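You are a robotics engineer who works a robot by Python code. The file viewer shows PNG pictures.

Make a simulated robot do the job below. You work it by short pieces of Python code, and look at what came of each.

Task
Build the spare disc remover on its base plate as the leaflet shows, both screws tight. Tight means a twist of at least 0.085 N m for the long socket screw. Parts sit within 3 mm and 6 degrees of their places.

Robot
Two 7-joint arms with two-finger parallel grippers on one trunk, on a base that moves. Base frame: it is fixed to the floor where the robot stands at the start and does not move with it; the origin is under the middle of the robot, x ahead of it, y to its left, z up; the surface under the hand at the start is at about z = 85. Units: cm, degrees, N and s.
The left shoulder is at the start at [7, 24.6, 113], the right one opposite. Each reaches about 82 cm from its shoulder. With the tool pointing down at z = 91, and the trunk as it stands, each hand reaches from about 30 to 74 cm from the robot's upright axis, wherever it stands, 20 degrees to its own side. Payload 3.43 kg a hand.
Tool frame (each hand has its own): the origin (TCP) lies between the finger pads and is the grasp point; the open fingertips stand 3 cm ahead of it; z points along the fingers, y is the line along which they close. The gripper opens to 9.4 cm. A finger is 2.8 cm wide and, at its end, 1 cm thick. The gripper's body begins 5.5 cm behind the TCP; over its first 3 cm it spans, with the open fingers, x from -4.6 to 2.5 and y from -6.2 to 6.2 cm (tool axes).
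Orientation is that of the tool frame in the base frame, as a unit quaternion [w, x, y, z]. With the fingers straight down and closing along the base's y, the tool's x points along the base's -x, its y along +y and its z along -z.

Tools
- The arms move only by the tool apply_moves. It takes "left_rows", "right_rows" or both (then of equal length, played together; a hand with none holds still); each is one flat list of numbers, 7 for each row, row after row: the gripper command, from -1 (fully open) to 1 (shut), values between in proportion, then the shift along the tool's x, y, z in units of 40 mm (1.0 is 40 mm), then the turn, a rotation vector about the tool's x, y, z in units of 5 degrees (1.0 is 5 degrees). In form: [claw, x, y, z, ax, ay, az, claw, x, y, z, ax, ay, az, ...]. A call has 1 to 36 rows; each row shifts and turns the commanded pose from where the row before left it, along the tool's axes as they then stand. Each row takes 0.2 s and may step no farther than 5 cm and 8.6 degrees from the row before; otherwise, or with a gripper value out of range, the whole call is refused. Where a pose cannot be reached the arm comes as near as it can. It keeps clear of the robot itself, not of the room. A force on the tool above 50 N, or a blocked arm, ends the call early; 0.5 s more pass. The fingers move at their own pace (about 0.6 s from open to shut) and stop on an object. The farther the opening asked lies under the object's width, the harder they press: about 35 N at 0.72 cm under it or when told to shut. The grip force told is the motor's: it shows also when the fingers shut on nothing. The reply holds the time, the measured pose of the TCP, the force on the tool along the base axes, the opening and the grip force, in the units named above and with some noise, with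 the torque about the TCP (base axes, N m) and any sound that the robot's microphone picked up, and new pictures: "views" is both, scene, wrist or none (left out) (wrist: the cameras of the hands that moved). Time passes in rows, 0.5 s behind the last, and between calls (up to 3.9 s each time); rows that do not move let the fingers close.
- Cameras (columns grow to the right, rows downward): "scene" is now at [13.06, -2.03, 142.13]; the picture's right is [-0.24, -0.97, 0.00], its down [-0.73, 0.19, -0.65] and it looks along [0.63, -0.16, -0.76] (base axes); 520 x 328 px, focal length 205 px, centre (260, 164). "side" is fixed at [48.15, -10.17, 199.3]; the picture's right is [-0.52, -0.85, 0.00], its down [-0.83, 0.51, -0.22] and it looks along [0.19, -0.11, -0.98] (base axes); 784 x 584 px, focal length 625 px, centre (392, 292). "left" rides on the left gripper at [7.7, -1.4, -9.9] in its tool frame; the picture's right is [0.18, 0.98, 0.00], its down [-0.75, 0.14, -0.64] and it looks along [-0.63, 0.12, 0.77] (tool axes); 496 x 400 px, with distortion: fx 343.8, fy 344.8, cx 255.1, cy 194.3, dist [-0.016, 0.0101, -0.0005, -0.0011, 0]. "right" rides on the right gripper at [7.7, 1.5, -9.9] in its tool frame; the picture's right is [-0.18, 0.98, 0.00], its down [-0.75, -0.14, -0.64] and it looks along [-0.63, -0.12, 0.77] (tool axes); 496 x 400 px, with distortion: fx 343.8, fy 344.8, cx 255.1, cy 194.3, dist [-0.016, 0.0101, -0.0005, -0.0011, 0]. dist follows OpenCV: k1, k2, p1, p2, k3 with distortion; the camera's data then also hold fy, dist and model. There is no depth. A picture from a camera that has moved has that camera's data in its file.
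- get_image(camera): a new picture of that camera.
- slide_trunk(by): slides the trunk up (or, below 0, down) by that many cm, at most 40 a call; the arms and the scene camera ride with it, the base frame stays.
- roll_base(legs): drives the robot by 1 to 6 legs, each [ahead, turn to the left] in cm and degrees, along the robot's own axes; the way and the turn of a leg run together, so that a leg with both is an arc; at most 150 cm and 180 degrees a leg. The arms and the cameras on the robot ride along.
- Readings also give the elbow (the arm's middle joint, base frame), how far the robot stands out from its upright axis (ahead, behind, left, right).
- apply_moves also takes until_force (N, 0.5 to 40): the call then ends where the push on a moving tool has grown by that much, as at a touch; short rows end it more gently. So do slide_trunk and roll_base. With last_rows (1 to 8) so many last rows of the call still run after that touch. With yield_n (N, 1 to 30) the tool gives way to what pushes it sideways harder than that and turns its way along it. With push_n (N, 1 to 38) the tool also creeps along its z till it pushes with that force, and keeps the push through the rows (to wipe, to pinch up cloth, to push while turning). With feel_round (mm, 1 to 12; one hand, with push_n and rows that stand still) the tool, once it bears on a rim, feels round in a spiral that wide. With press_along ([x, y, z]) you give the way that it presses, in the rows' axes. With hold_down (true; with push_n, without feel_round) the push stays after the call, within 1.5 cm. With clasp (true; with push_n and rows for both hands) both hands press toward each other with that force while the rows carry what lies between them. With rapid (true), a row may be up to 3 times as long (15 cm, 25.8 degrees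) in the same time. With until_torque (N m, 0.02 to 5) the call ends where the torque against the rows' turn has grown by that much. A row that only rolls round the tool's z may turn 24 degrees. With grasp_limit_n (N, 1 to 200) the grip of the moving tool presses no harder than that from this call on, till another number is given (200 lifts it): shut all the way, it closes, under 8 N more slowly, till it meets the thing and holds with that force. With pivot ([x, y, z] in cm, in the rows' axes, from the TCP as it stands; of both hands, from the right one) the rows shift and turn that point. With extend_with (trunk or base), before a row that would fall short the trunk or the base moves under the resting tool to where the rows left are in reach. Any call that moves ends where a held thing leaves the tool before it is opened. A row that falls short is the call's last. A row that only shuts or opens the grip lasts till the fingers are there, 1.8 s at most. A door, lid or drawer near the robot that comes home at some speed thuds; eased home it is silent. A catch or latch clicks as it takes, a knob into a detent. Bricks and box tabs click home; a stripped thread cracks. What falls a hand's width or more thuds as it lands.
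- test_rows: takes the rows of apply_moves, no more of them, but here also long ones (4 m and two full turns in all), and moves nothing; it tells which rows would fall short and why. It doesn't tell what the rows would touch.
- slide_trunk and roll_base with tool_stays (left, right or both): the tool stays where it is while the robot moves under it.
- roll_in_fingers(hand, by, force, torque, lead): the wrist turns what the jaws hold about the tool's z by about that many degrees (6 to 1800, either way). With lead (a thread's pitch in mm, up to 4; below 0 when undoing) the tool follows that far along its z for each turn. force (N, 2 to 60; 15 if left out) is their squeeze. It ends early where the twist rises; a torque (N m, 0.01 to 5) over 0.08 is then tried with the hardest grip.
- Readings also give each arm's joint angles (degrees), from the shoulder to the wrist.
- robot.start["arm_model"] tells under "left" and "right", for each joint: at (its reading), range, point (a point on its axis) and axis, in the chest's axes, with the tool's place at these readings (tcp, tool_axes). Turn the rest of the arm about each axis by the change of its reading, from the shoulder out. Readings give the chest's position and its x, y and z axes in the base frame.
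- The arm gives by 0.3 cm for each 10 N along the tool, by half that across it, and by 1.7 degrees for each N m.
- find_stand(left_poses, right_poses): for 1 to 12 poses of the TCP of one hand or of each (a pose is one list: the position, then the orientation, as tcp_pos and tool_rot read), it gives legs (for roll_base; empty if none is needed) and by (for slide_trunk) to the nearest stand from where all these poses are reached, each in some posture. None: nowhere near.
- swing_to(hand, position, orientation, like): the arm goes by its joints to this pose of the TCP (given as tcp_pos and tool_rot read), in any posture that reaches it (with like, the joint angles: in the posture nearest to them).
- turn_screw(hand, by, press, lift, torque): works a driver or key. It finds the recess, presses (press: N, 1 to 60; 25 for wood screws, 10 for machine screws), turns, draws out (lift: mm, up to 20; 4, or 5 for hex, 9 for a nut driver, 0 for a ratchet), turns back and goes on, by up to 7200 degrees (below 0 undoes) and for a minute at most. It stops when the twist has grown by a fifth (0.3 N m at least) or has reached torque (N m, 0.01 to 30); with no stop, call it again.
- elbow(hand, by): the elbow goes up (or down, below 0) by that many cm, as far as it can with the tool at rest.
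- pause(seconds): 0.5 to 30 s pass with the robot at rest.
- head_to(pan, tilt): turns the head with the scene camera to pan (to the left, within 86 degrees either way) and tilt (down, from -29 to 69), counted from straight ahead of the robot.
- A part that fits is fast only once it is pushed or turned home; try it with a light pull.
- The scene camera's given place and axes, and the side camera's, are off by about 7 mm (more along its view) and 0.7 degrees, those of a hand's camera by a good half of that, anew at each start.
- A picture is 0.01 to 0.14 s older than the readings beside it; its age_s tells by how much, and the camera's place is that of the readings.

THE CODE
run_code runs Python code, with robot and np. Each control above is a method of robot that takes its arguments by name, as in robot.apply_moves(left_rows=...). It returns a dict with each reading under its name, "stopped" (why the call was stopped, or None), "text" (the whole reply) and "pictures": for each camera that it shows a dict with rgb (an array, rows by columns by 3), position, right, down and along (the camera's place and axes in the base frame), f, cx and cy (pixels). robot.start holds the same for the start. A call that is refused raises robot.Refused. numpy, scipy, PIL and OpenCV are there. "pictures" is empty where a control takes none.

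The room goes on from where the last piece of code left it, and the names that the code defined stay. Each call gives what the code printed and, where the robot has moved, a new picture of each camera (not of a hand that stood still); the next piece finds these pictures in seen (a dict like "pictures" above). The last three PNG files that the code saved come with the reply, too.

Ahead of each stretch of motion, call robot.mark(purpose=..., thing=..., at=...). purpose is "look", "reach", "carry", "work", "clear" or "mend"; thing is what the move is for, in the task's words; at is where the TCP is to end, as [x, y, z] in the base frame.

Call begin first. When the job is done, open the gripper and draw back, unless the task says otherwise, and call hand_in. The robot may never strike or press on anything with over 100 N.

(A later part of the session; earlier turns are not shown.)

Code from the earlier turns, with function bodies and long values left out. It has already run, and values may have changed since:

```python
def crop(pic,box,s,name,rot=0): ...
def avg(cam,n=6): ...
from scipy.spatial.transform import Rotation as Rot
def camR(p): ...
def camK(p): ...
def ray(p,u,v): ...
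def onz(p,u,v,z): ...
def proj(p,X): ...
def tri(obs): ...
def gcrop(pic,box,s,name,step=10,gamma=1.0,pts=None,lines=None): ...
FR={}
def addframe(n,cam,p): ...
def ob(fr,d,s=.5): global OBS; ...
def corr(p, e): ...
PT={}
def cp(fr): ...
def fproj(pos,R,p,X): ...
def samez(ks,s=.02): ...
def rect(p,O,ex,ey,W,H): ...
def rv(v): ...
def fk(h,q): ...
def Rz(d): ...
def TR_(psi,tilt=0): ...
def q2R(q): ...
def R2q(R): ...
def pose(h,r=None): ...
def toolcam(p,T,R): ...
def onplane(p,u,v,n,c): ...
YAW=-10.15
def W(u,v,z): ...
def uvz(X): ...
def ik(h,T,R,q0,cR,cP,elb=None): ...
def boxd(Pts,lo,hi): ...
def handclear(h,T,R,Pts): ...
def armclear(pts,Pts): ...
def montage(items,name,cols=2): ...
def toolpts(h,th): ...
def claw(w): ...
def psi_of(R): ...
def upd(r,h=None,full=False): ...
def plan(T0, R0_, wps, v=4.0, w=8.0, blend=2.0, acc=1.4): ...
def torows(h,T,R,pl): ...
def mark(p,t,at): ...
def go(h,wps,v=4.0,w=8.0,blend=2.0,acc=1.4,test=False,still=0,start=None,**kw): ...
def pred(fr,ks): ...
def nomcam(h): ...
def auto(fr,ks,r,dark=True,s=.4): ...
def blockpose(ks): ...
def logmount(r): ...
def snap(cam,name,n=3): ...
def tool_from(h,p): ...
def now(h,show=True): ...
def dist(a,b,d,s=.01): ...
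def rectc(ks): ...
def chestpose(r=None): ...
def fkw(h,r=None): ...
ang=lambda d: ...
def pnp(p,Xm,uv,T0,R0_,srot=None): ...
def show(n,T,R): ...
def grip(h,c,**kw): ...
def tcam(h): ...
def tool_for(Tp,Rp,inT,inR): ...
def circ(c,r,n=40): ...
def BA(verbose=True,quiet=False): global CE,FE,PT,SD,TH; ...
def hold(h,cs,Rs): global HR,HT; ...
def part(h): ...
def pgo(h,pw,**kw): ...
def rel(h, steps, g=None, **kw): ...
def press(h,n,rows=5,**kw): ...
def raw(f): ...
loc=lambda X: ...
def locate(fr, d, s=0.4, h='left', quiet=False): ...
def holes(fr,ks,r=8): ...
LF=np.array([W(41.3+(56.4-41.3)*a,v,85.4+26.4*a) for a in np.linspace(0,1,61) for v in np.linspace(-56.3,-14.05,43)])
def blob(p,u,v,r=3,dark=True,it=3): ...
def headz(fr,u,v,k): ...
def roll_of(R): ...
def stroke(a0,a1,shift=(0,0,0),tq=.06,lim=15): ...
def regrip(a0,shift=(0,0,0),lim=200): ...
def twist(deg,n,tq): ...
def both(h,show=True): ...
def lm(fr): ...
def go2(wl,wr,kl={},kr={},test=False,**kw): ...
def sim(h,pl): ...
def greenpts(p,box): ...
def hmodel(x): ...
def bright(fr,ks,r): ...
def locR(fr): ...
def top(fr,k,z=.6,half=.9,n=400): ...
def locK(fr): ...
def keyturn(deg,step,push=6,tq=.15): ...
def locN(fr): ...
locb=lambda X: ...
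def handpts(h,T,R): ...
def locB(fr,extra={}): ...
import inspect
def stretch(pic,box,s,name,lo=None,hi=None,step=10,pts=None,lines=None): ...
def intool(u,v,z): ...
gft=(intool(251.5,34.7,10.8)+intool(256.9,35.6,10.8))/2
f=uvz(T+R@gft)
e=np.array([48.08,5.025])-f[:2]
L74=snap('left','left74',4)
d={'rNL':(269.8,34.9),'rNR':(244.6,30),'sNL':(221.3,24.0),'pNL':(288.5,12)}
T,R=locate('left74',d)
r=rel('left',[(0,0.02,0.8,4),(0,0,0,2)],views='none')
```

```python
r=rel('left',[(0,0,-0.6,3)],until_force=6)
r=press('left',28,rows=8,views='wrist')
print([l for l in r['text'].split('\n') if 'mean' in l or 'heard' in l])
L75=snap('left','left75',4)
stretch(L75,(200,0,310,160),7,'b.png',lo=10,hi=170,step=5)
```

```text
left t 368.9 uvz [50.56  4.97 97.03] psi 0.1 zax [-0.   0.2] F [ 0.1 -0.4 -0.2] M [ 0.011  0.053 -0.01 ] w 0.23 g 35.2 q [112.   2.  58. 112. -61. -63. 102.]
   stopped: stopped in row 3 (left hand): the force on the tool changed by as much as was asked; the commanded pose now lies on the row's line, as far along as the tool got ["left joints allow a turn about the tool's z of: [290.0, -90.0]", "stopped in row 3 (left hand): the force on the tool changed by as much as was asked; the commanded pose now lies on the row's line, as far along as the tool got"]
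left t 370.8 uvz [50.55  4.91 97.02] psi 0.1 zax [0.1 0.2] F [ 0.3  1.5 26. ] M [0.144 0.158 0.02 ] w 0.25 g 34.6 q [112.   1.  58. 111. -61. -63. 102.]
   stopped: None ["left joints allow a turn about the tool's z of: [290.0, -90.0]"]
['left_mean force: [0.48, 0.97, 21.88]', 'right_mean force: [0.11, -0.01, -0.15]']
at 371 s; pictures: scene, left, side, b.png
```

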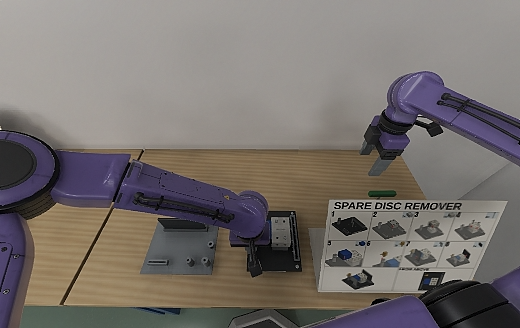

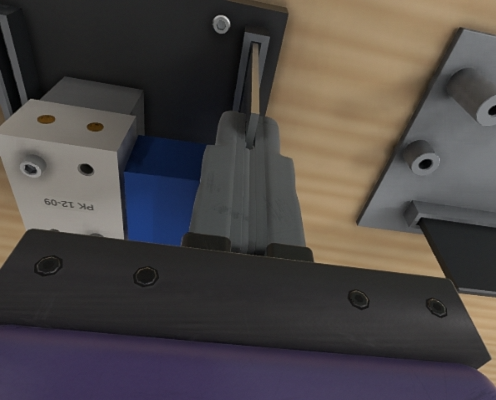

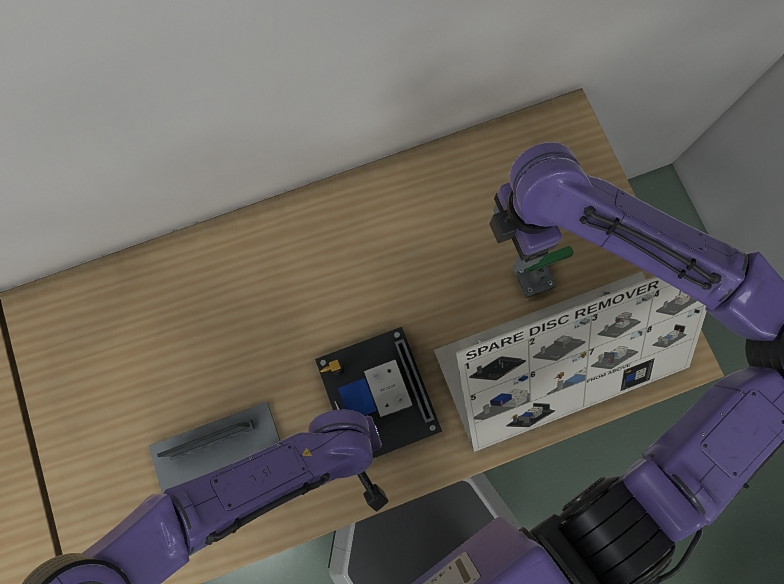

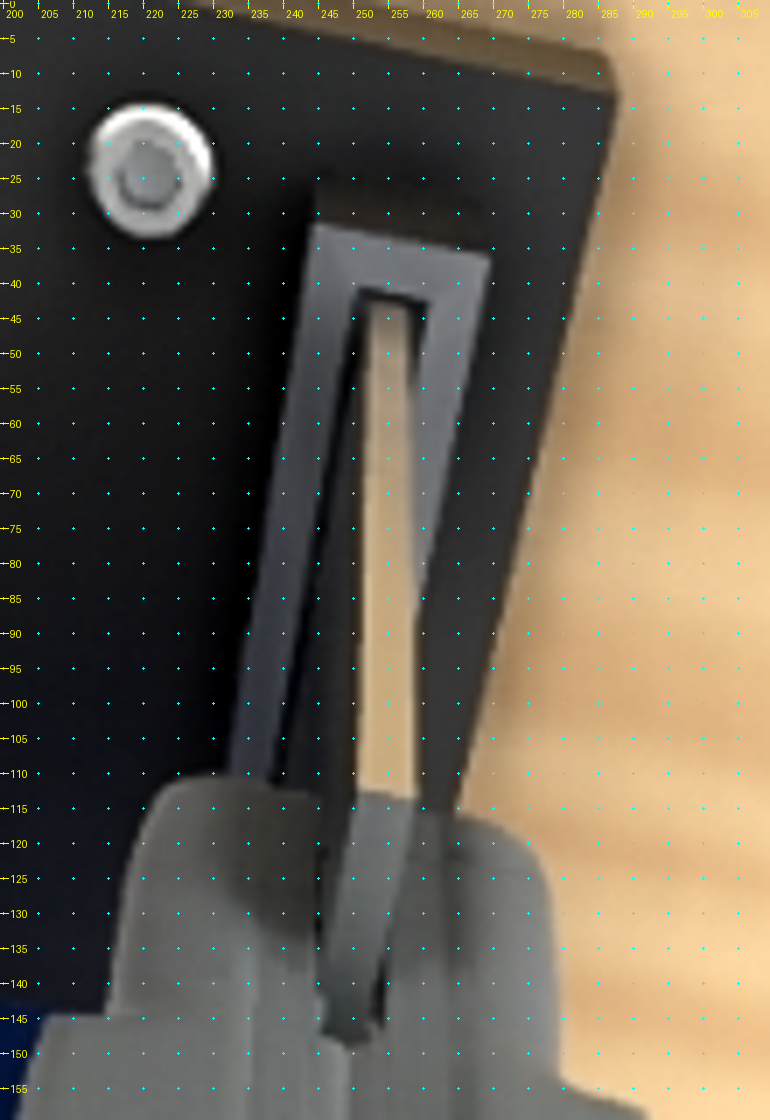

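```python
stretch(L75,(400,190,496,310),7,'a.png',lo=10,hi=70,step=10)
C75=snap('scene','scene75',8)
stretch(C75,(150,210,215,240),14,'b.png',lo=10,hi=70,step=10)
# which stored frames show the black plate's middle?
mid=(PT['bkL']+PT['bkR'])/2-[0,0,3]
for k,(cam,p_) in FR.items():
    if cam in('left','right'):
        q=cp(k); uv=proj(q,mid)[0]; dz=(mid-q['position'])@q['along']
        if dz>0 and 0<uv[0]<496 and 0<uv[1]<260: print(k,np.round(uv),np.round(uvz(q['position'])))
print('leaflet frames')
lm=W(45,-25,92)
for k,(cam,p_) in FR.items():
    if cam in('left','right','scene'):
        q=cp(k); uv=proj(q,lm)[0]; dz=(lm-q['position'])@q['along']
        if dz>0 and 0<uv[0]<496 and 0<uv[1]<300: print(k,np.round(uv),np.round(uvz(q['position'])))
```

```text
left0 [227. 181.] [ 34.  22. 125.]
left27 [468.  59.] [ 47.  32. 109.]
left28 [484.  78.] [ 48.  32. 107.]
left35 [364. 173.] [ 46.  18. 111.]
left60 [238. 158.] [ 46.  27. 111.]
left61 [386. 245.] [ 46.  18. 104.]
left68 [376. 187.] [ 48.  42. 111.]
left69 [392. 230.] [ 48.  43. 107.]
left70 [395. 227.] [ 48.  42. 107.]
left71 [385. 203.] [ 48.  42. 109.]
leaflet frames
scene0 [338. 187.] [ 13.   0. 142.]
right0 [147.  82.] [ 32. -14. 126.]
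right1 [322.  52.] [ 33. -31. 127.]
scene2 [327. 229.] [ 31.  -2. 142.]
scene3 [327. 229.] [ 31.  -2. 142.]
scene4 [327. 229.] [ 31.  -2. 142.]
scene7 [327. 229.] [ 31.  -2. 142.]
scene10 [327. 229.] [ 31.  -2. 142.]
scene15 [365. 268.] [ 31.   2. 150.]
left18 [125. 241.] [ 53.   3. 115.]
scene18 [366. 269.] [ 31.   2. 150.]
left19 [125. 247.] [ 53.   3. 115.]
left20 [120. 265.] [ 53.   3. 113.]
scene35 [366. 269.] [ 31.   2. 150.]
scene39 [366. 268.] [ 31.   2. 150.]
right42 [208. 278.] [ 61.   5. 118.]
scene42 [366. 268.] [ 31.   2. 150.]
right43 [204. 276.] [ 62.   5. 118.]
right44 [204. 276.] [ 62.   5. 118.]
right45 [204. 277.] [ 62.   5. 118.]
right46 [391. 256.] [ 67.   1. 117.]
right47 [403. 251.] [ 67.   0. 117.]
right48 [405. 212.] [ 62.  -2. 118.]
right49 [407. 215.] [ 62.  -2. 118.]
scene70 [359. 273.] [ 31.   2. 155.]
scene75 [359. 272.] [ 31.   2. 155.]
at 371 s; pictures: a.png, b.png
```

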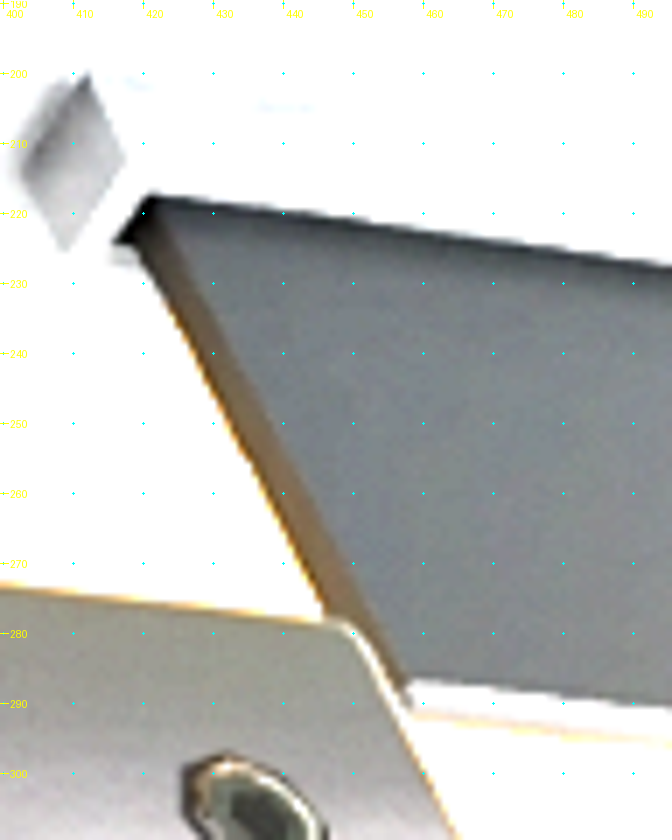

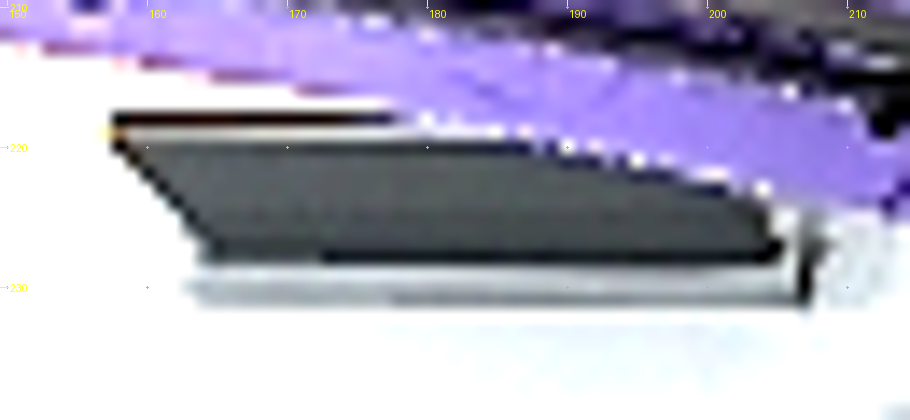

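```python
stretch(FR['left60'][1],(100,80,400,260),4,'a.png',lo=10,hi=90,step=50)
gcrop(FR['right1'][1],(100,0,496,200),3,'b.png',step=500)
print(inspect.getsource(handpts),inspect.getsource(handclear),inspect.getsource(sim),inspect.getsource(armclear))
print(np.round(np.array([uvz(x) for x in LF]).min(0),1),np.round(np.array([uvz(x) for x in LF]).max(0),1),len(LF))
for off in [0,1.5,3]:
    for tilt in [0,10,15,20,25]:
        Rb=TR_(0.1+YAW,tilt); out=[]
        for top in [94.75,98,101]:
            T=W(56.54+off,-8.68,top-1.0)-Rb[:,2]*2.1
            out.append(round(handclear('left',T,Rb,LF),1))
        print(off,tilt,out)
```

```text
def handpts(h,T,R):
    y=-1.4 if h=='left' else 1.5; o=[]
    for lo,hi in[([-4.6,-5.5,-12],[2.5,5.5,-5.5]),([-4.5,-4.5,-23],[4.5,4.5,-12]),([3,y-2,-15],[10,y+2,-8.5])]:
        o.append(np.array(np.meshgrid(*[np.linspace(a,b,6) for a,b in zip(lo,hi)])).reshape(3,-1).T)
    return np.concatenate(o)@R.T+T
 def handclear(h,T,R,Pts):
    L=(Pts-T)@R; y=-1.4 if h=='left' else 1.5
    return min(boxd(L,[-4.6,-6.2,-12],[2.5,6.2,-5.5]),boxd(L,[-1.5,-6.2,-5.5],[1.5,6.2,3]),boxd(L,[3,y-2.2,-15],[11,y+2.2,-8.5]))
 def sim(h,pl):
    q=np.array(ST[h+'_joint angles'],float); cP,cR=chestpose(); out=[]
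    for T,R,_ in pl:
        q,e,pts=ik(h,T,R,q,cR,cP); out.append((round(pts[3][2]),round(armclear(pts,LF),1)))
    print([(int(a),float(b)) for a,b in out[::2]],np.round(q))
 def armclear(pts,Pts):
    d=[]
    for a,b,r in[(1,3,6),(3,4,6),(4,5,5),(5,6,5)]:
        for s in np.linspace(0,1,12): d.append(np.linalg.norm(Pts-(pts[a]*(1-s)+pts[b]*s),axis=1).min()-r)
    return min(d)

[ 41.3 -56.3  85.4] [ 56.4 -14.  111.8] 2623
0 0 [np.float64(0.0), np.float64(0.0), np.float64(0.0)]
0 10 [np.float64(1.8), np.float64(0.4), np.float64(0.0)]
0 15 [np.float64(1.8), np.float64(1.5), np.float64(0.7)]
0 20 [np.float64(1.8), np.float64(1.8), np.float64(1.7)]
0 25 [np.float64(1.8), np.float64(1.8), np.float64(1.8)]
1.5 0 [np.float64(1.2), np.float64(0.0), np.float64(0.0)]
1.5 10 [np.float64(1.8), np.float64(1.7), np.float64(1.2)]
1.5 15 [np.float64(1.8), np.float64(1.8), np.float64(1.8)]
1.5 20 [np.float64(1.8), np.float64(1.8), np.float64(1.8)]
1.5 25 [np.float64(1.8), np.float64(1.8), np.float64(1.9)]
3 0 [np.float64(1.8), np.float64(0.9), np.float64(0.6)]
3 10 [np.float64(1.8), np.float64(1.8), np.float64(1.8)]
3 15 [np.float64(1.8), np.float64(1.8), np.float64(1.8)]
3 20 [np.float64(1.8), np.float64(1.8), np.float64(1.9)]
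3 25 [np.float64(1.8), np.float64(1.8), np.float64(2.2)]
at 371 s; pictures: a.png, b.png
```

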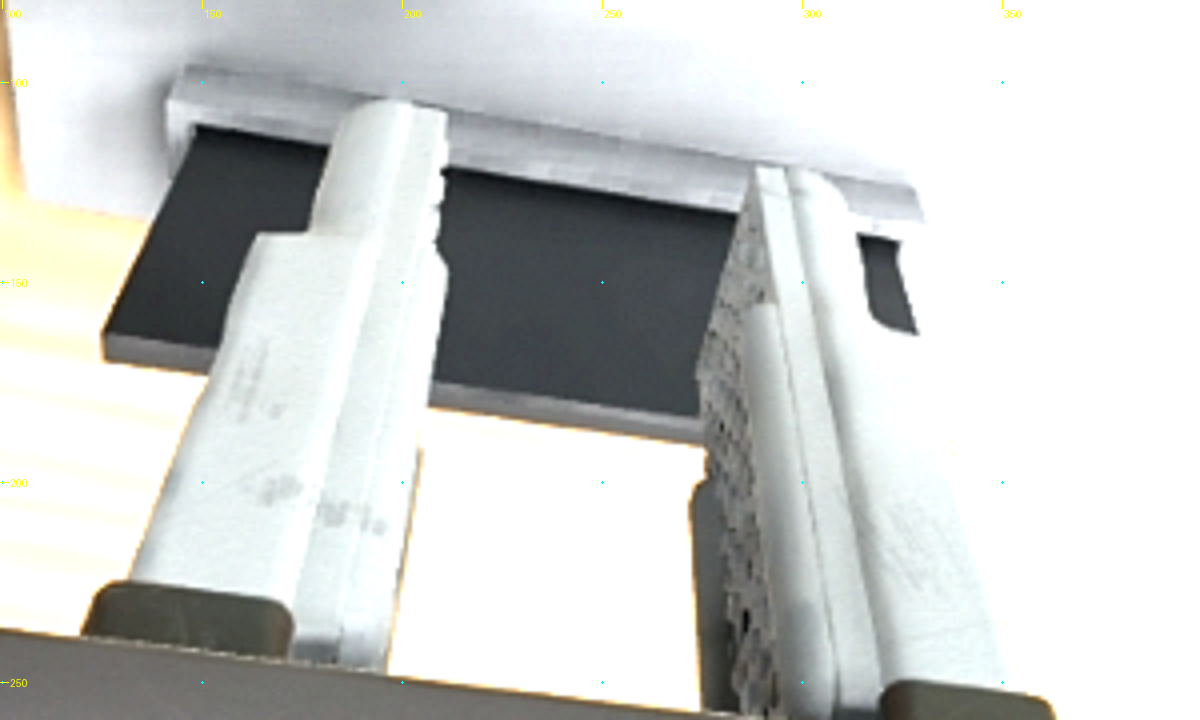

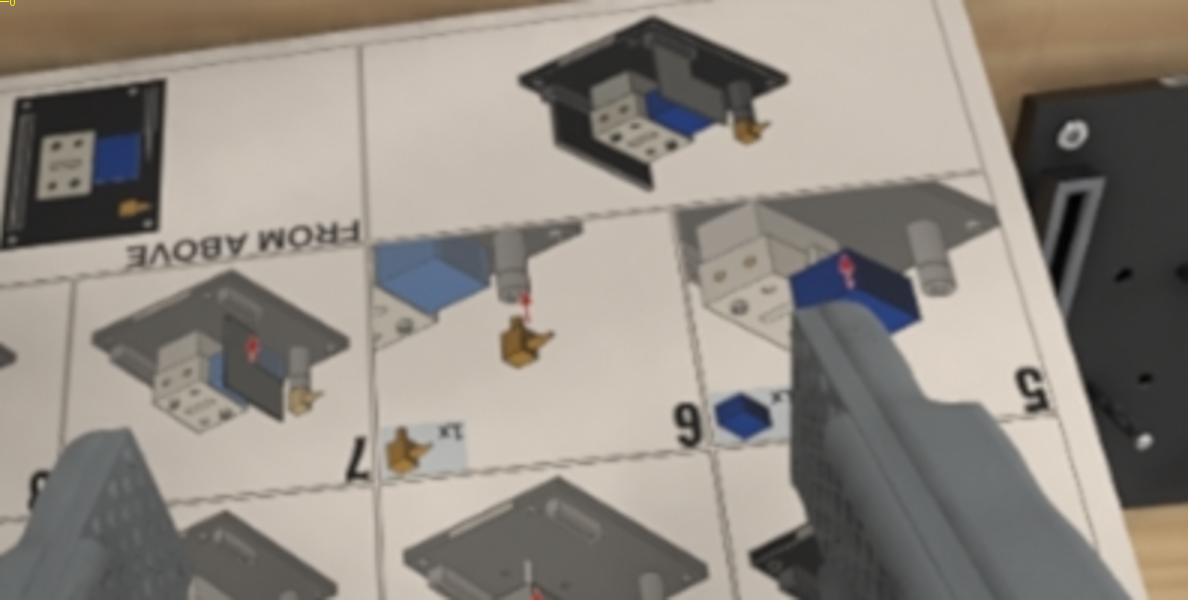

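```python
T0,R0_=both('left')
def bodyclear(T,R):
    L=(LF-T)@R
    return boxd(L,[-4.6,-6.2,-12],[2.5,6.2,-5.5]),boxd(L,[-4.7,-4.7,-25],[4.7,4.7,-12]),boxd(L,[3,-3.6,-15],[11,.8,-8.5])
for off,tilt in [(2,12),(2,15),(2.5,15),(2,20),(3,10)]:
    Rb=TR_(0.1+YAW,tilt); Rp=TR_(-90+YAW,tilt)
    pk=lambda top: W(59.63,28.4-off,top-0.9)-Rp[:,2]*2.1
    pc=lambda top,v=-8.68: W(56.54+off,v,top-0.9)-Rb[:,2]*2.1
    wp=[(T0+[0,0,5],R0_),(pk(100.5),Rp),(pk(93.83),Rp),(pk(106.3),Rp),(pc(106.3,-4),Rb),(pc(106.3),Rb),(pc(94.75),Rb)]
    pl=plan(T0,R0_,wp,4,8,2,1.4)
    print(off,tilt,len(pl),np.round(np.min([bodyclear(a,b) for a,b,_ in pl],0),1)); sim('left',pl)
    # long rows for the reach test
    rows=[];Tc,Rc=T0,R0_
    for a,b in wp:
        rows+=[0]+list(Rc.T@(a-Tc)/4)+list(np.degrees(Rot.from_matrix(Rc.T@b).as_rotvec())/5); Tc,Rc=a,b
    print(robot.test_rows(left_rows=[float(x) for x in rows])['text'])
```

```text
pose left [50.58  4.91 96.97] psi 0.09 zax [0.18 0.22]
2 12 36 [1.4 0.8 1.8]
[(136, 14.5), (137, 15.8), (137, 18.4), (136, 21.3), (135, 24.3), (135, 27.4), (134, 30.4), (132, 31.6), (133, 31.7), (137, 33.0), (138, 28.7), (139, 24.1), (139, 19.8), (139, 15.8), (138, 12.1), (133, 8.4), (126, 3.7), (119, 2.8)] [  72.  -22.   90.   55.  -61. -111.   99.]
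every row is in reach
2 15 36 [1.8 1.4 1.8]
[(136, 14.5), (138, 15.7), (137, 18.3), (137, 21.0), (136, 23.8), (136, 26.6), (135, 29.4), (133, 30.5), (134, 30.6), (136, 32.1), (137, 28.0), (138, 23.5), (138, 19.4), (137, 15.6), (136, 12.2), (132, 8.7), (122, 4.2), (118, 3.5)] [  72.  -22.   90.   53.  -58. -112.   98.]
left hand would fall short: row 7 (row 7: the arm would meet the robot's body; short by 2.7 cm and 0.0 degrees; the last pose is in reach with the trunk moved by -5.0 cm; with extend_with the robot looks for a place from which the rows are in reach)
2.5 15 36 [2.3 1.9 1.8]
[(136, 14.5), (138, 15.7), (137, 18.2), (137, 20.8), (136, 23.5), (136, 26.3), (135, 29.0), (133, 30.0), (134, 30.1), (136, 31.7), (138, 27.6), (138, 23.3), (138, 19.3), (138, 15.6), (136, 12.3), (131, 8.9), (123, 4.6), (119, 3.9)] [  72.  -22.   90.   53.  -58. -112.   97.]
left hand would fall short: row 7 (row 7: the arm would meet the robot's body; short by 4.8 cm and 0.0 degrees; the last pose is in reach with the trunk moved by -10.0 cm; with extend_with the robot looks for a place from which the rows are in reach)
2 20 36 [2.5 2.6 1.8]
[(136, 14.5), (138, 15.7), (138, 18.0), (137, 20.4), (137, 22.9), (136, 25.3), (136, 27.7), (134, 28.7), (134, 28.8), (139, 30.5), (140, 26.8), (140, 22.6), (139, 18.8), (138, 15.4), (136, 12.3), (130, 9.1), (122, 5.0), (118, 4.6)] [  72.  -22.   90.   51.  -53. -113.   96.]
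left hand would fall short: row 6, 7 (row 6: joint 2 at its end (1 is at the shoulder); short by 0.5 cm and 0.0 degrees; no clear posture reaches the last pose from here; it does with the base 10.0 cm ahead and 0.0 to the left; it does with the tool turned by [-14.0, 2.0, 5.0] degrees about the base axes; with extend_with the robot looks for a place from which the rows are in reach)
3 10 36 [2.1 1.2 1.8]
[(136, 14.5), (137, 15.7), (137, 18.4), (136, 21.1), (135, 24.1), (134, 27.1), (133, 30.1), (132, 31.3), (132, 31.5), (135, 32.5), (137, 28.4), (138, 23.9), (138, 19.8), (138, 15.9), (137, 12.3), (133, 8.7), (125, 4.1), (119, 3.1)] [  72.  -22.   90.   55.  -63. -110.   98.]
every row is in reach
at 371 s; pictures: scene, side
```

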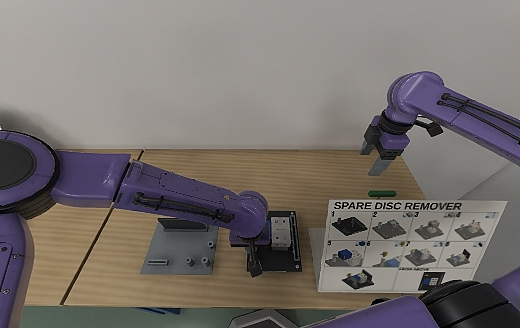

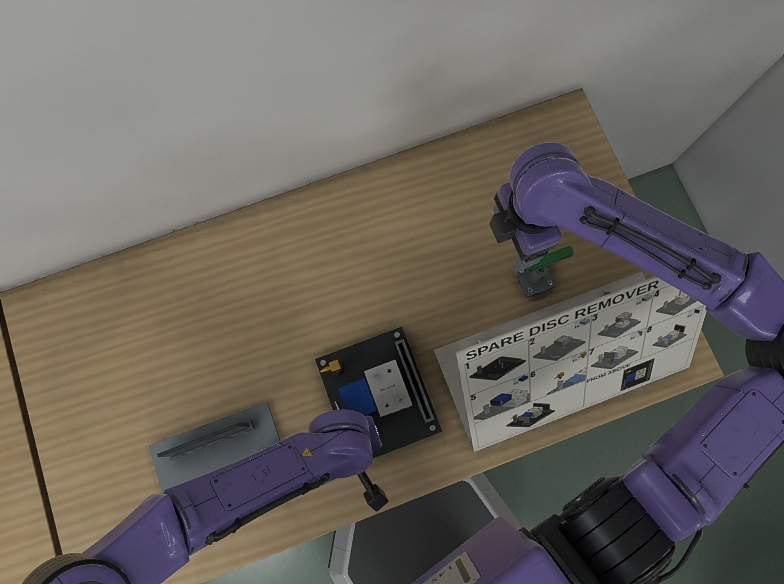

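```python
def longtest(h,T0,R0,wp):
    rows=[];Tc,Rc=T0,R0
    for a,b in wp:
        rows+=[0]+list(Rc.T@(a-Tc)/4)+list(np.degrees(Rot.from_matrix(Rc.T@b).as_rotvec())/5); Tc,Rc=a,b
    return robot.test_rows(**{h+'_rows':[float(x) for x in rows]})['text']
off,tilt=2.5,15
Rb=TR_(0.1+YAW,tilt); Rp=TR_(-90+YAW,tilt)
for dz in [6,8,10,12]:
  for ex in [0,2,4]:
    pk=lambda top: W(59.63,28.4-off,top-0.9+dz)-Rp[:,2]*2.1
    pc=lambda top,v=-8.68: W(56.54+off,v,top-0.9+dz)-Rb[:,2]*2.1
    wp=[(T0+[0,0,5],R0_),(pk(100.5),Rp),(pk(93.83),Rp),(pk(106.3),Rp),(pc(106.3,-4),Rb),(pc(106.3),Rb),(pc(94.75-1),Rb),(pc(94.75-1,-8.68-ex),Rb)]
    print(dz,ex,longtest('left',T0,R0_,wp)[:170])
pr=fkw('right')[2]; print([np.round(uvz(x),1) for x in pr])
for dz in [0,6,8,10,12]: print(dz,round(armclear([x-np.array([0,0,dz]) for x in pr],LF),1), round(handclear('right',pose('right')[0]-np.array([0,0,dz]),pose('right')[1],LF),1))
```

```text
6 0 every row is in reach
6 2 left hand would fall short: row 8 (row 8: joint 2 at its end (1 is at the shoulder); short by 2.0 cm and 0.0 degrees; no clear posture reaches the last pose from here; it
6 4 left hand would fall short: row 8 (row 8: joint 2 at its end (1 is at the shoulder); short by 4.0 cm and 0.0 degrees; no clear posture reaches the last pose from here; it
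8 0 left hand would fall short: row 6 (row 6: the arm would meet the robot's body; short by 1.2 cm and 0.0 degrees; another posture of the arm reaches the last pose; with ext
8 2 left hand would fall short: row 6, 8 (row 6: the arm would meet the robot's body; short by 1.2 cm and 0.0 degrees; no clear posture reaches the last pose from here; it do
8 4 left hand would fall short: row 6, 8 (row 6: the arm would meet the robot's body; short by 1.2 cm and 0.0 degrees; no clear posture reaches the last pose from here; it do
10 0 left hand would fall short: row 6 (row 6: the arm would meet the robot's body; short by 1.2 cm and 0.0 degrees; another posture of the arm reaches the last pose; with ext
10 2 left hand would fall short: row 6, 8 (row 6: the arm would meet the robot's body; short by 1.2 cm and 0.0 degrees; no clear posture reaches the last pose from here; it do
10 4 left hand would fall short: row 6, 8 (row 6: the arm would meet the robot's body; short by 1.2 cm and 0.0 degrees; no clear posture reaches the last pose from here; it do
12 0 left hand would fall short: row 6 (row 6: joint 2 at its end (1 is at the shoulder); short by 1.2 cm and 0.0 degrees; another posture of the arm reaches the last pose; wi
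12 2 left hand would fall short: row 6, 8 (row 6: joint 2 at its end (1 is at the shoulder); short by 1.2 cm and 0.0 degrees; no clear posture reaches the last pose from here;
12 4 left hand would fall short: row 6, 8 (row 6: joint 2 at its end (1 is at the shoulder); short by 1.2 cm and 0.0 degrees; no clear posture reaches the last pose from here;
[array([ 28.8, -14.5, 125.8]), array([ 30.6, -21.1, 125.8]), array([ 33. , -29.4, 126.9]), array([ 41.5, -47.8, 129.7]), array([ 51.6, -43.2, 130.8]), array([ 68.9, -28.5, 132.1]), array([ 68.9, -28.4, 126.6])]
0 13.6 6.4
6 7.9 6.3
8 6.0 6.3
10 4.2 6.3
12 2.3 6.3
at 371 s; pictures: scene, side
```

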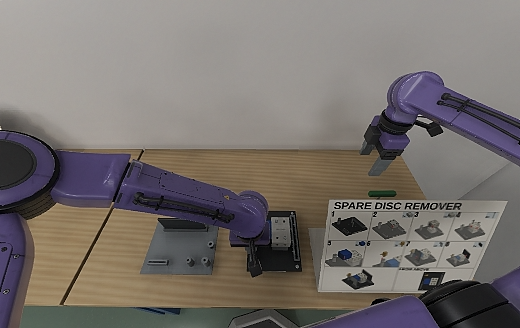

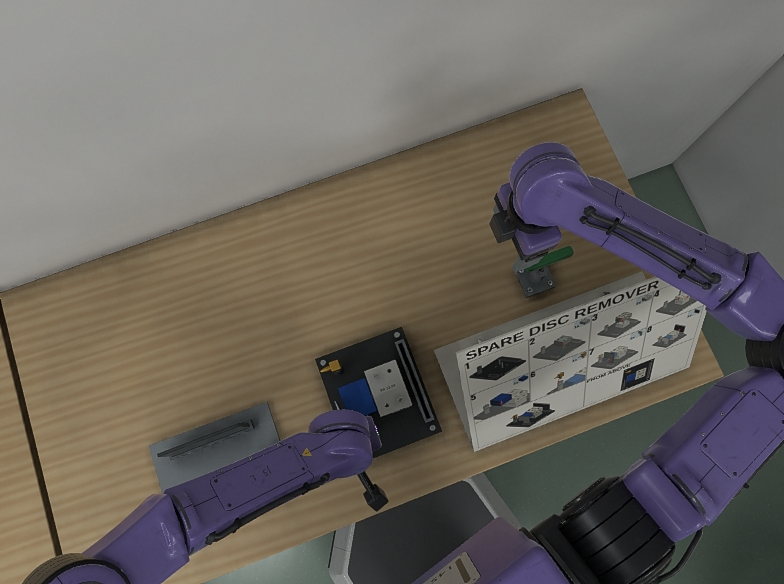

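```python
B0=np.array([17.64,-2.48,0])
def rotb(T,R,a): return B0+Rz(a)@(T-B0),Rz(a)@R
for off,tilt in [(2.5,15),(2.5,18)]:
  Rb=TR_(0.1+YAW,tilt); Rp=TR_(-90+YAW,tilt)
  pk=lambda top: W(59.63,28.4-off,top-0.9)-Rp[:,2]*2.1
  pc=lambda top,v=-8.68: W(56.54+off,v,top-0.9)-Rb[:,2]*2.1
  for a in [6,8,10]:
    for ex in [0,3,5]:
        wp=[(T0+[0,0,5],R0_),(pk(100.5),Rp),(pk(93.83),Rp),(pk(106.3),Rp)]+[rotb(x,y,a) for x,y in [(pc(106.3,-4),Rb),(pc(106.3),Rb),(pc(94.75-1),Rb),(pc(94.75-1,-8.68-ex),Rb)]]
        print(off,tilt,a,ex,longtest('left',T0,R0_,wp)[:120])
for a in [6,8,10]:
    Tr,Rr=rotb(*pose('right'),-a)
    print(a,np.round(uvz(Tr),1),round(armclear([rotb(x,np.eye(3),-a)[0] for x in pr],LF),1), round(handclear('right',Tr,Rr,LF),1))
q=cp('side70')
for uv in [(755,285),(783,350),(783,440)]: print(np.round(uvz(onz(q,*uv,0))))
```

```text
2.5 15 6 0 every row is in reach
2.5 15 6 3 every row is in reach
2.5 15 6 5 left hand would fall short: row 8 (row 8: the arm would meet the robot's body; short by 2.6 cm and 0.0 degrees; no clear
2.5 15 8 0 every row is in reach
2.5 15 8 3 every row is in reach
2.5 15 8 5 left hand would fall short: row 8 (row 8: the arm would meet the robot's body; short by 1.2 cm and 0.0 degrees; the last
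2.5 15 10 0 every row is in reach
2.5 15 10 3 every row is in reach
2.5 15 10 5 every row is in reach
2.5 18 6 0 every row is in reach
2.5 18 6 3 left hand would fall short: row 8 (row 8: the arm would meet the robot's body; short by 1.3 cm and 0.0 degrees; the last
2.5 18 6 5 left hand would fall short: row 8 (row 8: the arm would meet the robot's body; short by 3.4 cm and 0.0 degrees; no clear
2.5 18 8 0 every row is in reach
2.5 18 8 3 every row is in reach
2.5 18 8 5 left hand would fall short: row 8 (row 8: the arm would meet the robot's body; short by 2.0 cm and 0.0 degrees; the last
2.5 18 10 0 every row is in reach
2.5 18 10 3 every row is in reach
2.5 18 10 5 left hand would fall short: row 8 (row 8: the arm would meet the robot's body; short by 0.5 cm and 0.0 degrees; another 
6 [ 65.7 -33.4 113.2] 12.4 3.0
8 [ 64.5 -35.  113.2] 11.8 1.8
10 [ 63.2 -36.6 113.2] 11.2 0.5
[  51. -129.    0.]
[  29. -128.    0.]
[   5. -114.    0.]
at 371 s; pictures: scene, side
```

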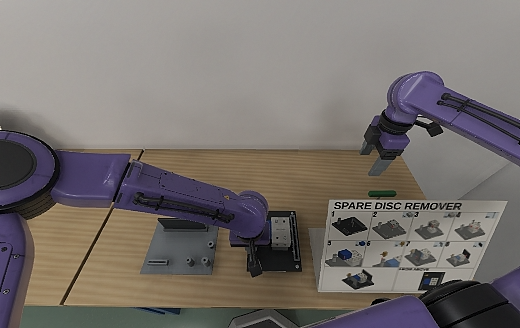

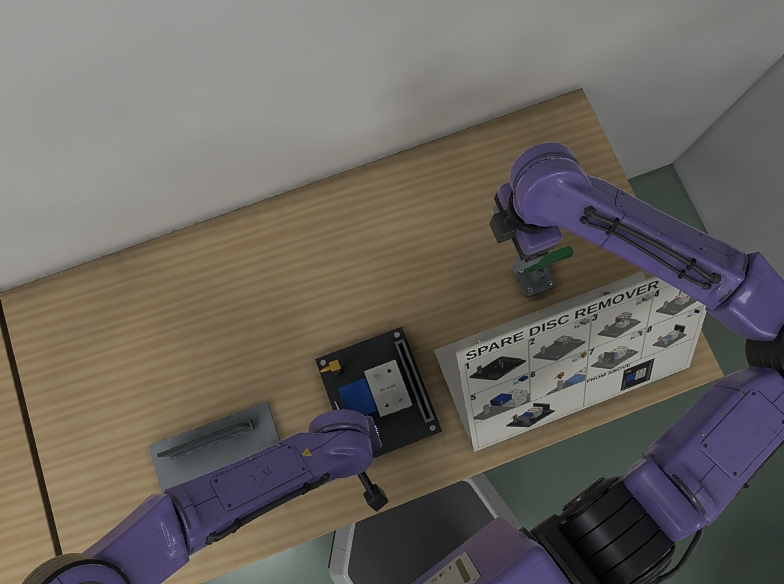

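```python
mark('clear','grey plate',W(50.55,5.0,101.5))
r=rel('left',[(0,0,0.55,2)])
r=grip('left',claw(2.6))
T,R=both('left')
r=go('left',[(T+[0,0,4.6],R)],start=(T,R))
L76=snap('left','left76',4)
print(pred('left76',['rNL','rNR','rFR','sNL']))
stretch(L76,(190,0,310,250),4.5,'b.png',lo=10,hi=170,step=10)
```

```text
left t 371.4 uvz [50.55  4.95 97.02] psi 0.1 zax [0.1 0.1] F [-1.4  0.5 12.1] M [ 0.057  0.081 -0.01 ] w 0.24 g 34.9 q [113.   1.  57. 112. -61. -63. 102.]
   stopped: None ["left joints allow a turn about the tool's z of: [290.0, -90.0]"]
left t 372.9 uvz [50.67  4.99 97.11] psi 0.1 zax [-0.   0.2] F [-0.2  0.3  0.2] M [0.018 0.013 0.04 ] w 2.64 g 0.1 q [113.   1.  58. 112. -60. -63. 101.]
   stopped: None ["left joints allow a turn about the tool's z of: [290.0, -90.0]"]
pose left [50.65  4.92 97.03] psi 0.11 zax [0.04 0.18]
left t 374.2 uvz [ 50.72   5.09 101.18] psi 0.1 zax [-0.   0.2] F [ 0.  -0.6 -1. ] M [ 0.033 -0.014  0.   ] w 2.64 g 0.0 q [117.   4.  61. 114. -54. -67. 100.]
   stopped: None ["left joints allow a turn about the tool's z of: [300.0, -100.0]"]
{'rNL': array([266.143,  15.494]), 'rNR': array([243.825,  10.701]), 'rFR': array([230.35 , 101.607]), 'sNL': array([223.871,   6.386])}
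at 374 s; pictures: scene, left, side, b.png
```

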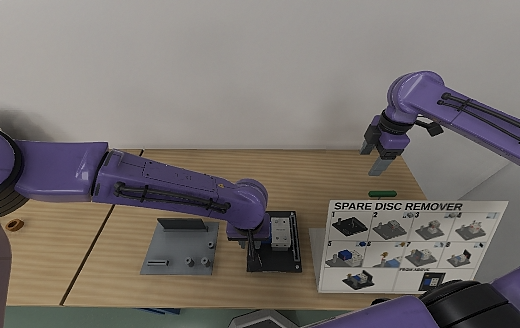

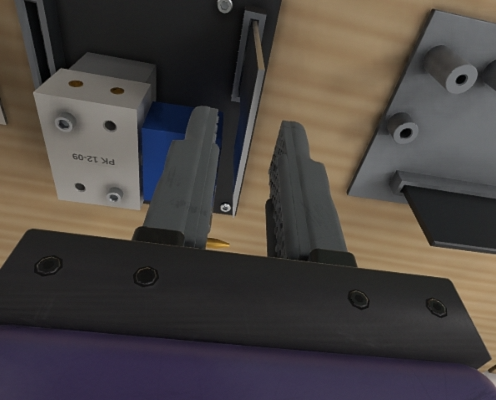

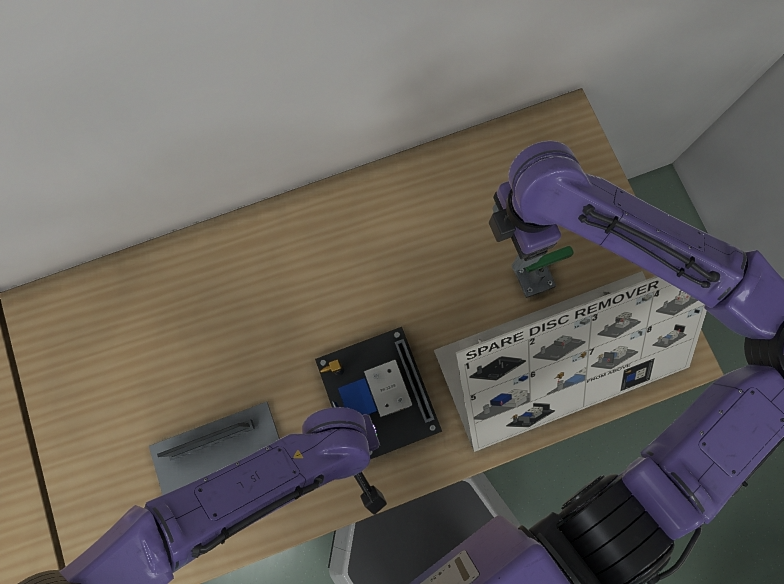

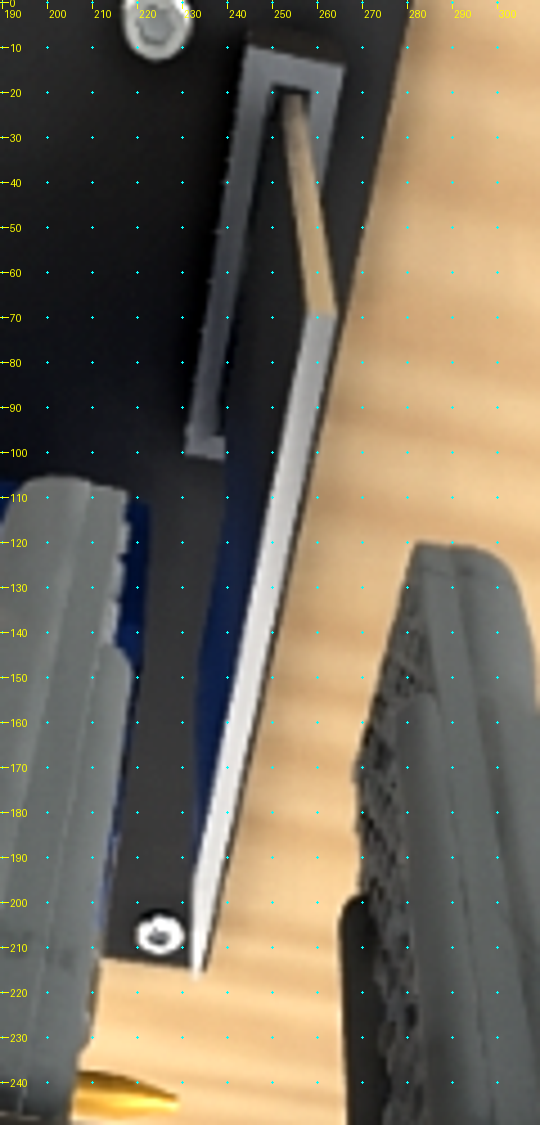

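```python
d={'rNL':(266.2,14.0),'rNR':(244.4,9.3),'rFR':(230.6,100.3),'sFL':(225.0,207.3)}
d.update(holes('left76',['cNL','cFR'],9))
T,R=locate('left76',d); p=cp('left76')
print('grey top',[np.round(uvz(onz(p,*uv,95.98)),2) for uv in [(257.6,68.2),(264.3,69.6),(233.8,216.5)]])
off,tilt=2.5,15
Rb=TR_(0.1+YAW,tilt); Rp=TR_(-90.1+YAW,tilt)
pk=lambda top: W(59.66,28.38-off,top-0.9)-Rp[:,2]*2.1
mark('reach','black plate',pk(93.83))
T,R=both('left')
r=go('left',[(pk(100.3),Rp,claw(2.8)),(pk(98.0),Rp,claw(2.8))],start=(T,R))
L77=snap('left','left77',4)
ks=['b1','b2','b3','bs1','bs2','bkR','tFR','tFL','gs3']
print(pred('left77',ks))
gcrop(L77,(0,0,496,400),2.2,'a.png',step=50,pts=list(pred('left77',ks).values()))
stretch(L77,(200,0,310,260),4.5,'b.png',lo=10,hi=150,step=10)
```

```text
located [ 50.643   5.02  101.083] psi 0.13 zax [0.31 0.22] rms 0.19
grey top [array([48.04,  5.15, 95.98]), array([48.05,  5.46, 95.98]), array([57.45,  5.47, 95.98])]
pose left [ 50.66   5.06 101.07] psi 0.10 zax [0.09 0.21]
left t 377.8 uvz [59.58 25.37 99.34] psi -90.2 zax [ 0.  14.7] F [-0.3  0.5  0.9] M [-0.008 -0.012  0.01 ] w 2.64 g 0.2 q [103.  30.  63. 106. -63. -96.  -2.]
   stopped: None ["left joints allow a turn about the tool's z of: [180.0, -220.0]"]
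{'b1': array([273.402, -99.174]), 'b2': array([287.955, -95.294]), 'b3': array([239.152, 184.618]), 'bs1': array([262.441, -60.07 ]), 'bs2': array([278.382, -56.141]), 'bkR': array([230.356, 207.75 ]), 'tFR': array([258.859, 207.033]), 'tFL': array([ 325.739, -115.75 ]), 'gs3': array([ 70.475, -25.471])}
at 378 s; pictures: scene, left, side, a.png, b.png
```

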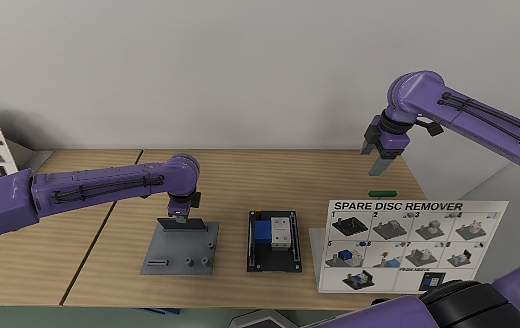

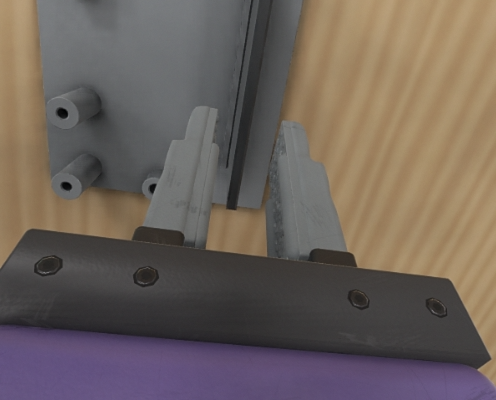

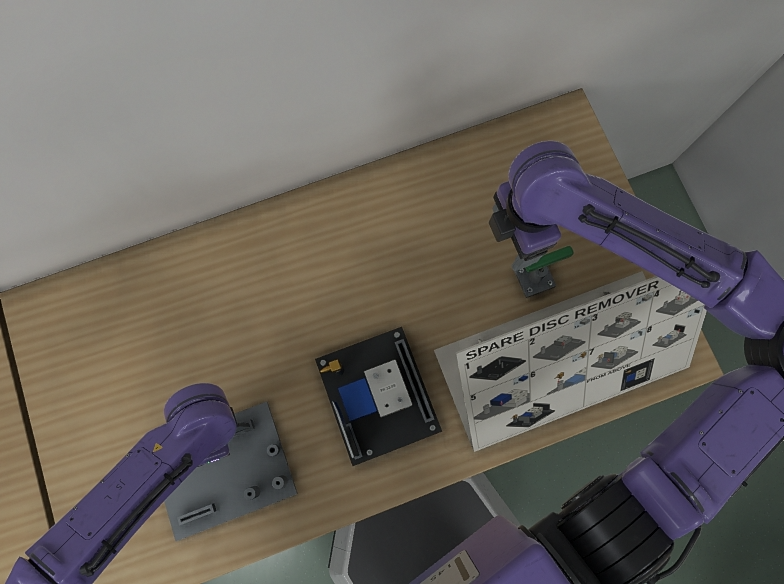

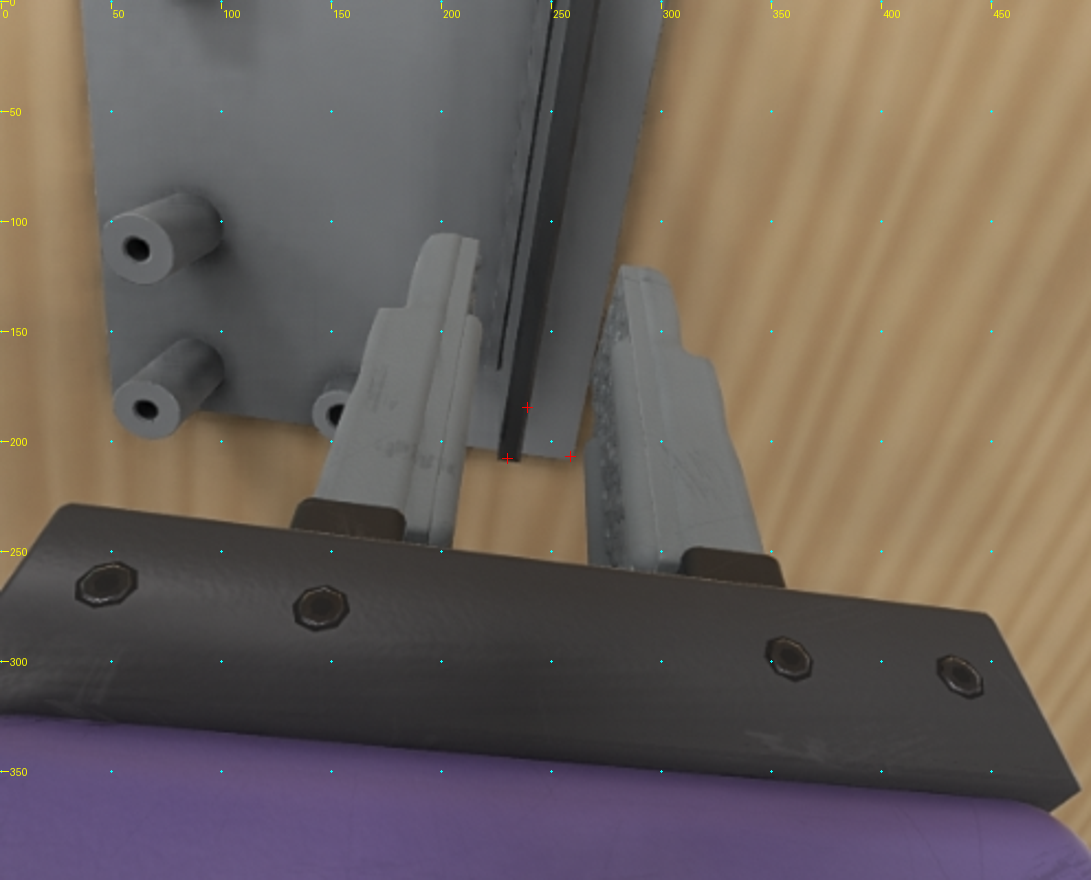

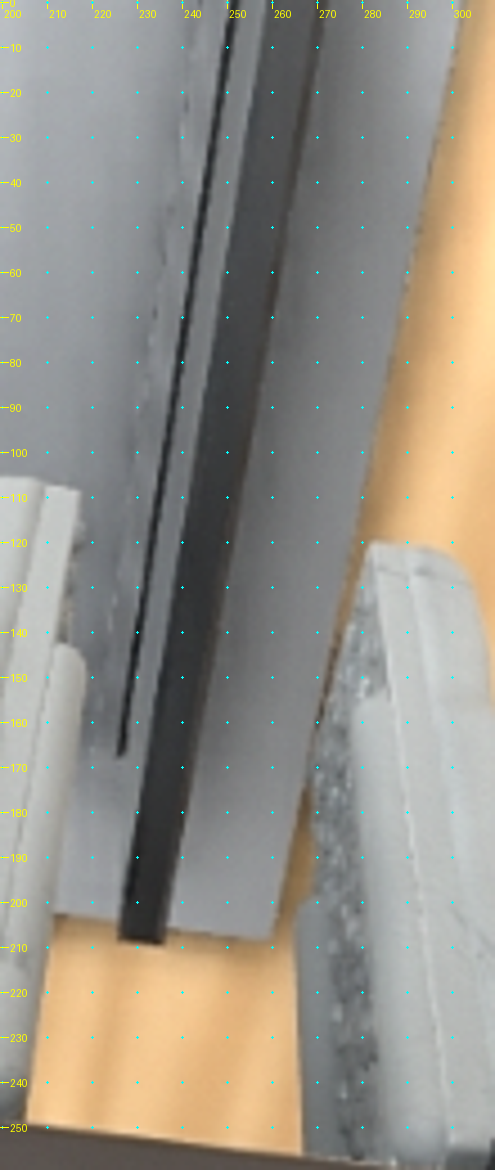

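```python
p=cp('left77'); T7,R7=tool_from('left',FR['left77'][1]); print(uvz(T7),psi_of(R7)-YAW,np.degrees(uvz(R7[:,2])))
g=FR['left77'][1]['rgb'].astype(float).mean(2)
def edges(g,y,x0,x1):
    row=g[y-1:y+2,x0:x1].mean(0); dr=np.diff(row)
    def sub(i):
        w=np.abs(dr[i-1:i+2]); return x0+i+.5+(w[2]-w[0])/w.sum()
    return sub(int(np.argmin(dr))),sub(int(np.argmax(dr)))
E=[]
for y in [10,40,80,120,160,195]:
    xc=int(265-(265-231)*y/209)
    a,b=edges(g,y,xc-9,xc+12); A_,B_=uvz(onz(p,a,y,93.83)),uvz(onz(p,b,y,93.83)); print(y,round(a,1),round(b,1),np.round(A_[:2],2),np.round(B_[:2],2))
print([np.round(uvz(onz(p,*uv,93.83)),2) for uv in [(225.8,208.2),(236.1,209.6)]])
print('holder slot far',np.round(uvz(onz(p,225.6,167.8,86.8)),2),np.round(uvz(onz(p,249.3,10,86.8)),2))
print('tFR',np.round(uvz(onz(p,260,208.5,85.35)),2),np.round(uvz(PT['tFR']),2))
print({k:np.round(uvz(PT[k]),2) for k in ['scL','scR','nz']})
H1=np.array(blob(FR['left77'][1],62,112.5,9,True,6)); H2=np.array(blob(FR['left77'][1],66,185.5,9,True,6)); print(H1,H2)
p8=cp('left68')
h1=np.array(blob(FR['left68'][1],223.5,194,7,True,6)); h2=np.array(blob(FR['left68'][1],216.7,235.6,6,True,6))
def tri(obs):
    A=np.zeros((3,3));b=np.zeros(3)
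    for q,uv in obs:
        o,d=ray(q,*uv); d=d/np.linalg.norm(d); M=np.eye(3)-np.outer(d,d); A+=M;b+=M@o
    X=np.linalg.solve(A,b); return X,[np.round(proj(q,X)[0]-uv,1) for q,uv in obs]
h3=np.array(blob(FR['left76'][1],460.5,79.5,9,True,6))
for o in [[(p,H1),(p8,h1),(cp('left76'),h3)],[(p,H2),(p8,h2)]]:
    X,res=tri(o); print(np.round(uvz(X),2),res)
stretch(L76,(385,160,496,260),8,'a.png',lo=10,hi=170,step=5)
```

```text
[59.618 25.261 99.239] -90.09744224544724 [  0.083  14.7   -55.378]
10 257.2 270.8 [59.37 31.46] [59.98 31.57]
40 252.4 265.5 [59.37 30.19] [59.98 30.3 ]
80 246.1 258.4 [59.37 28.38] [59.97 28.48]
120 239.6 251.6 [59.37 26.38] [59.98 26.48]
160 233.2 244.5 [59.37 24.18] [59.97 24.28]
195 227.4 238.2 [59.36 22.06] [59.96 22.15]
[array([59.39, 21.21, 93.83]), array([59.99, 21.21, 93.83])]
holder slot far [59.24 20.95 86.8 ] [59.23 31.76 86.8 ]
tFR [62.72 17.16 85.35] [62.59 17.28 85.35]
{'scL': array([48.6 , 24.06, 94.1 ]), 'scR': array([48.6 , 19.07, 94.1 ]), 'nz': array([54.1 , 18.65, 89.45])}
[ 61.922 112.645] [ 65.991 185.619]
[48.57 22.17 86.6 ] [array([18.4, 16.7]), array([-1.8, -3. ]), array([20. , -7.9])]
[48.61 18.96 89.24] [array([ 1.1, -0.8]), array([-0.7,  0.7])]
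at 378 s; pictures: a.png
```

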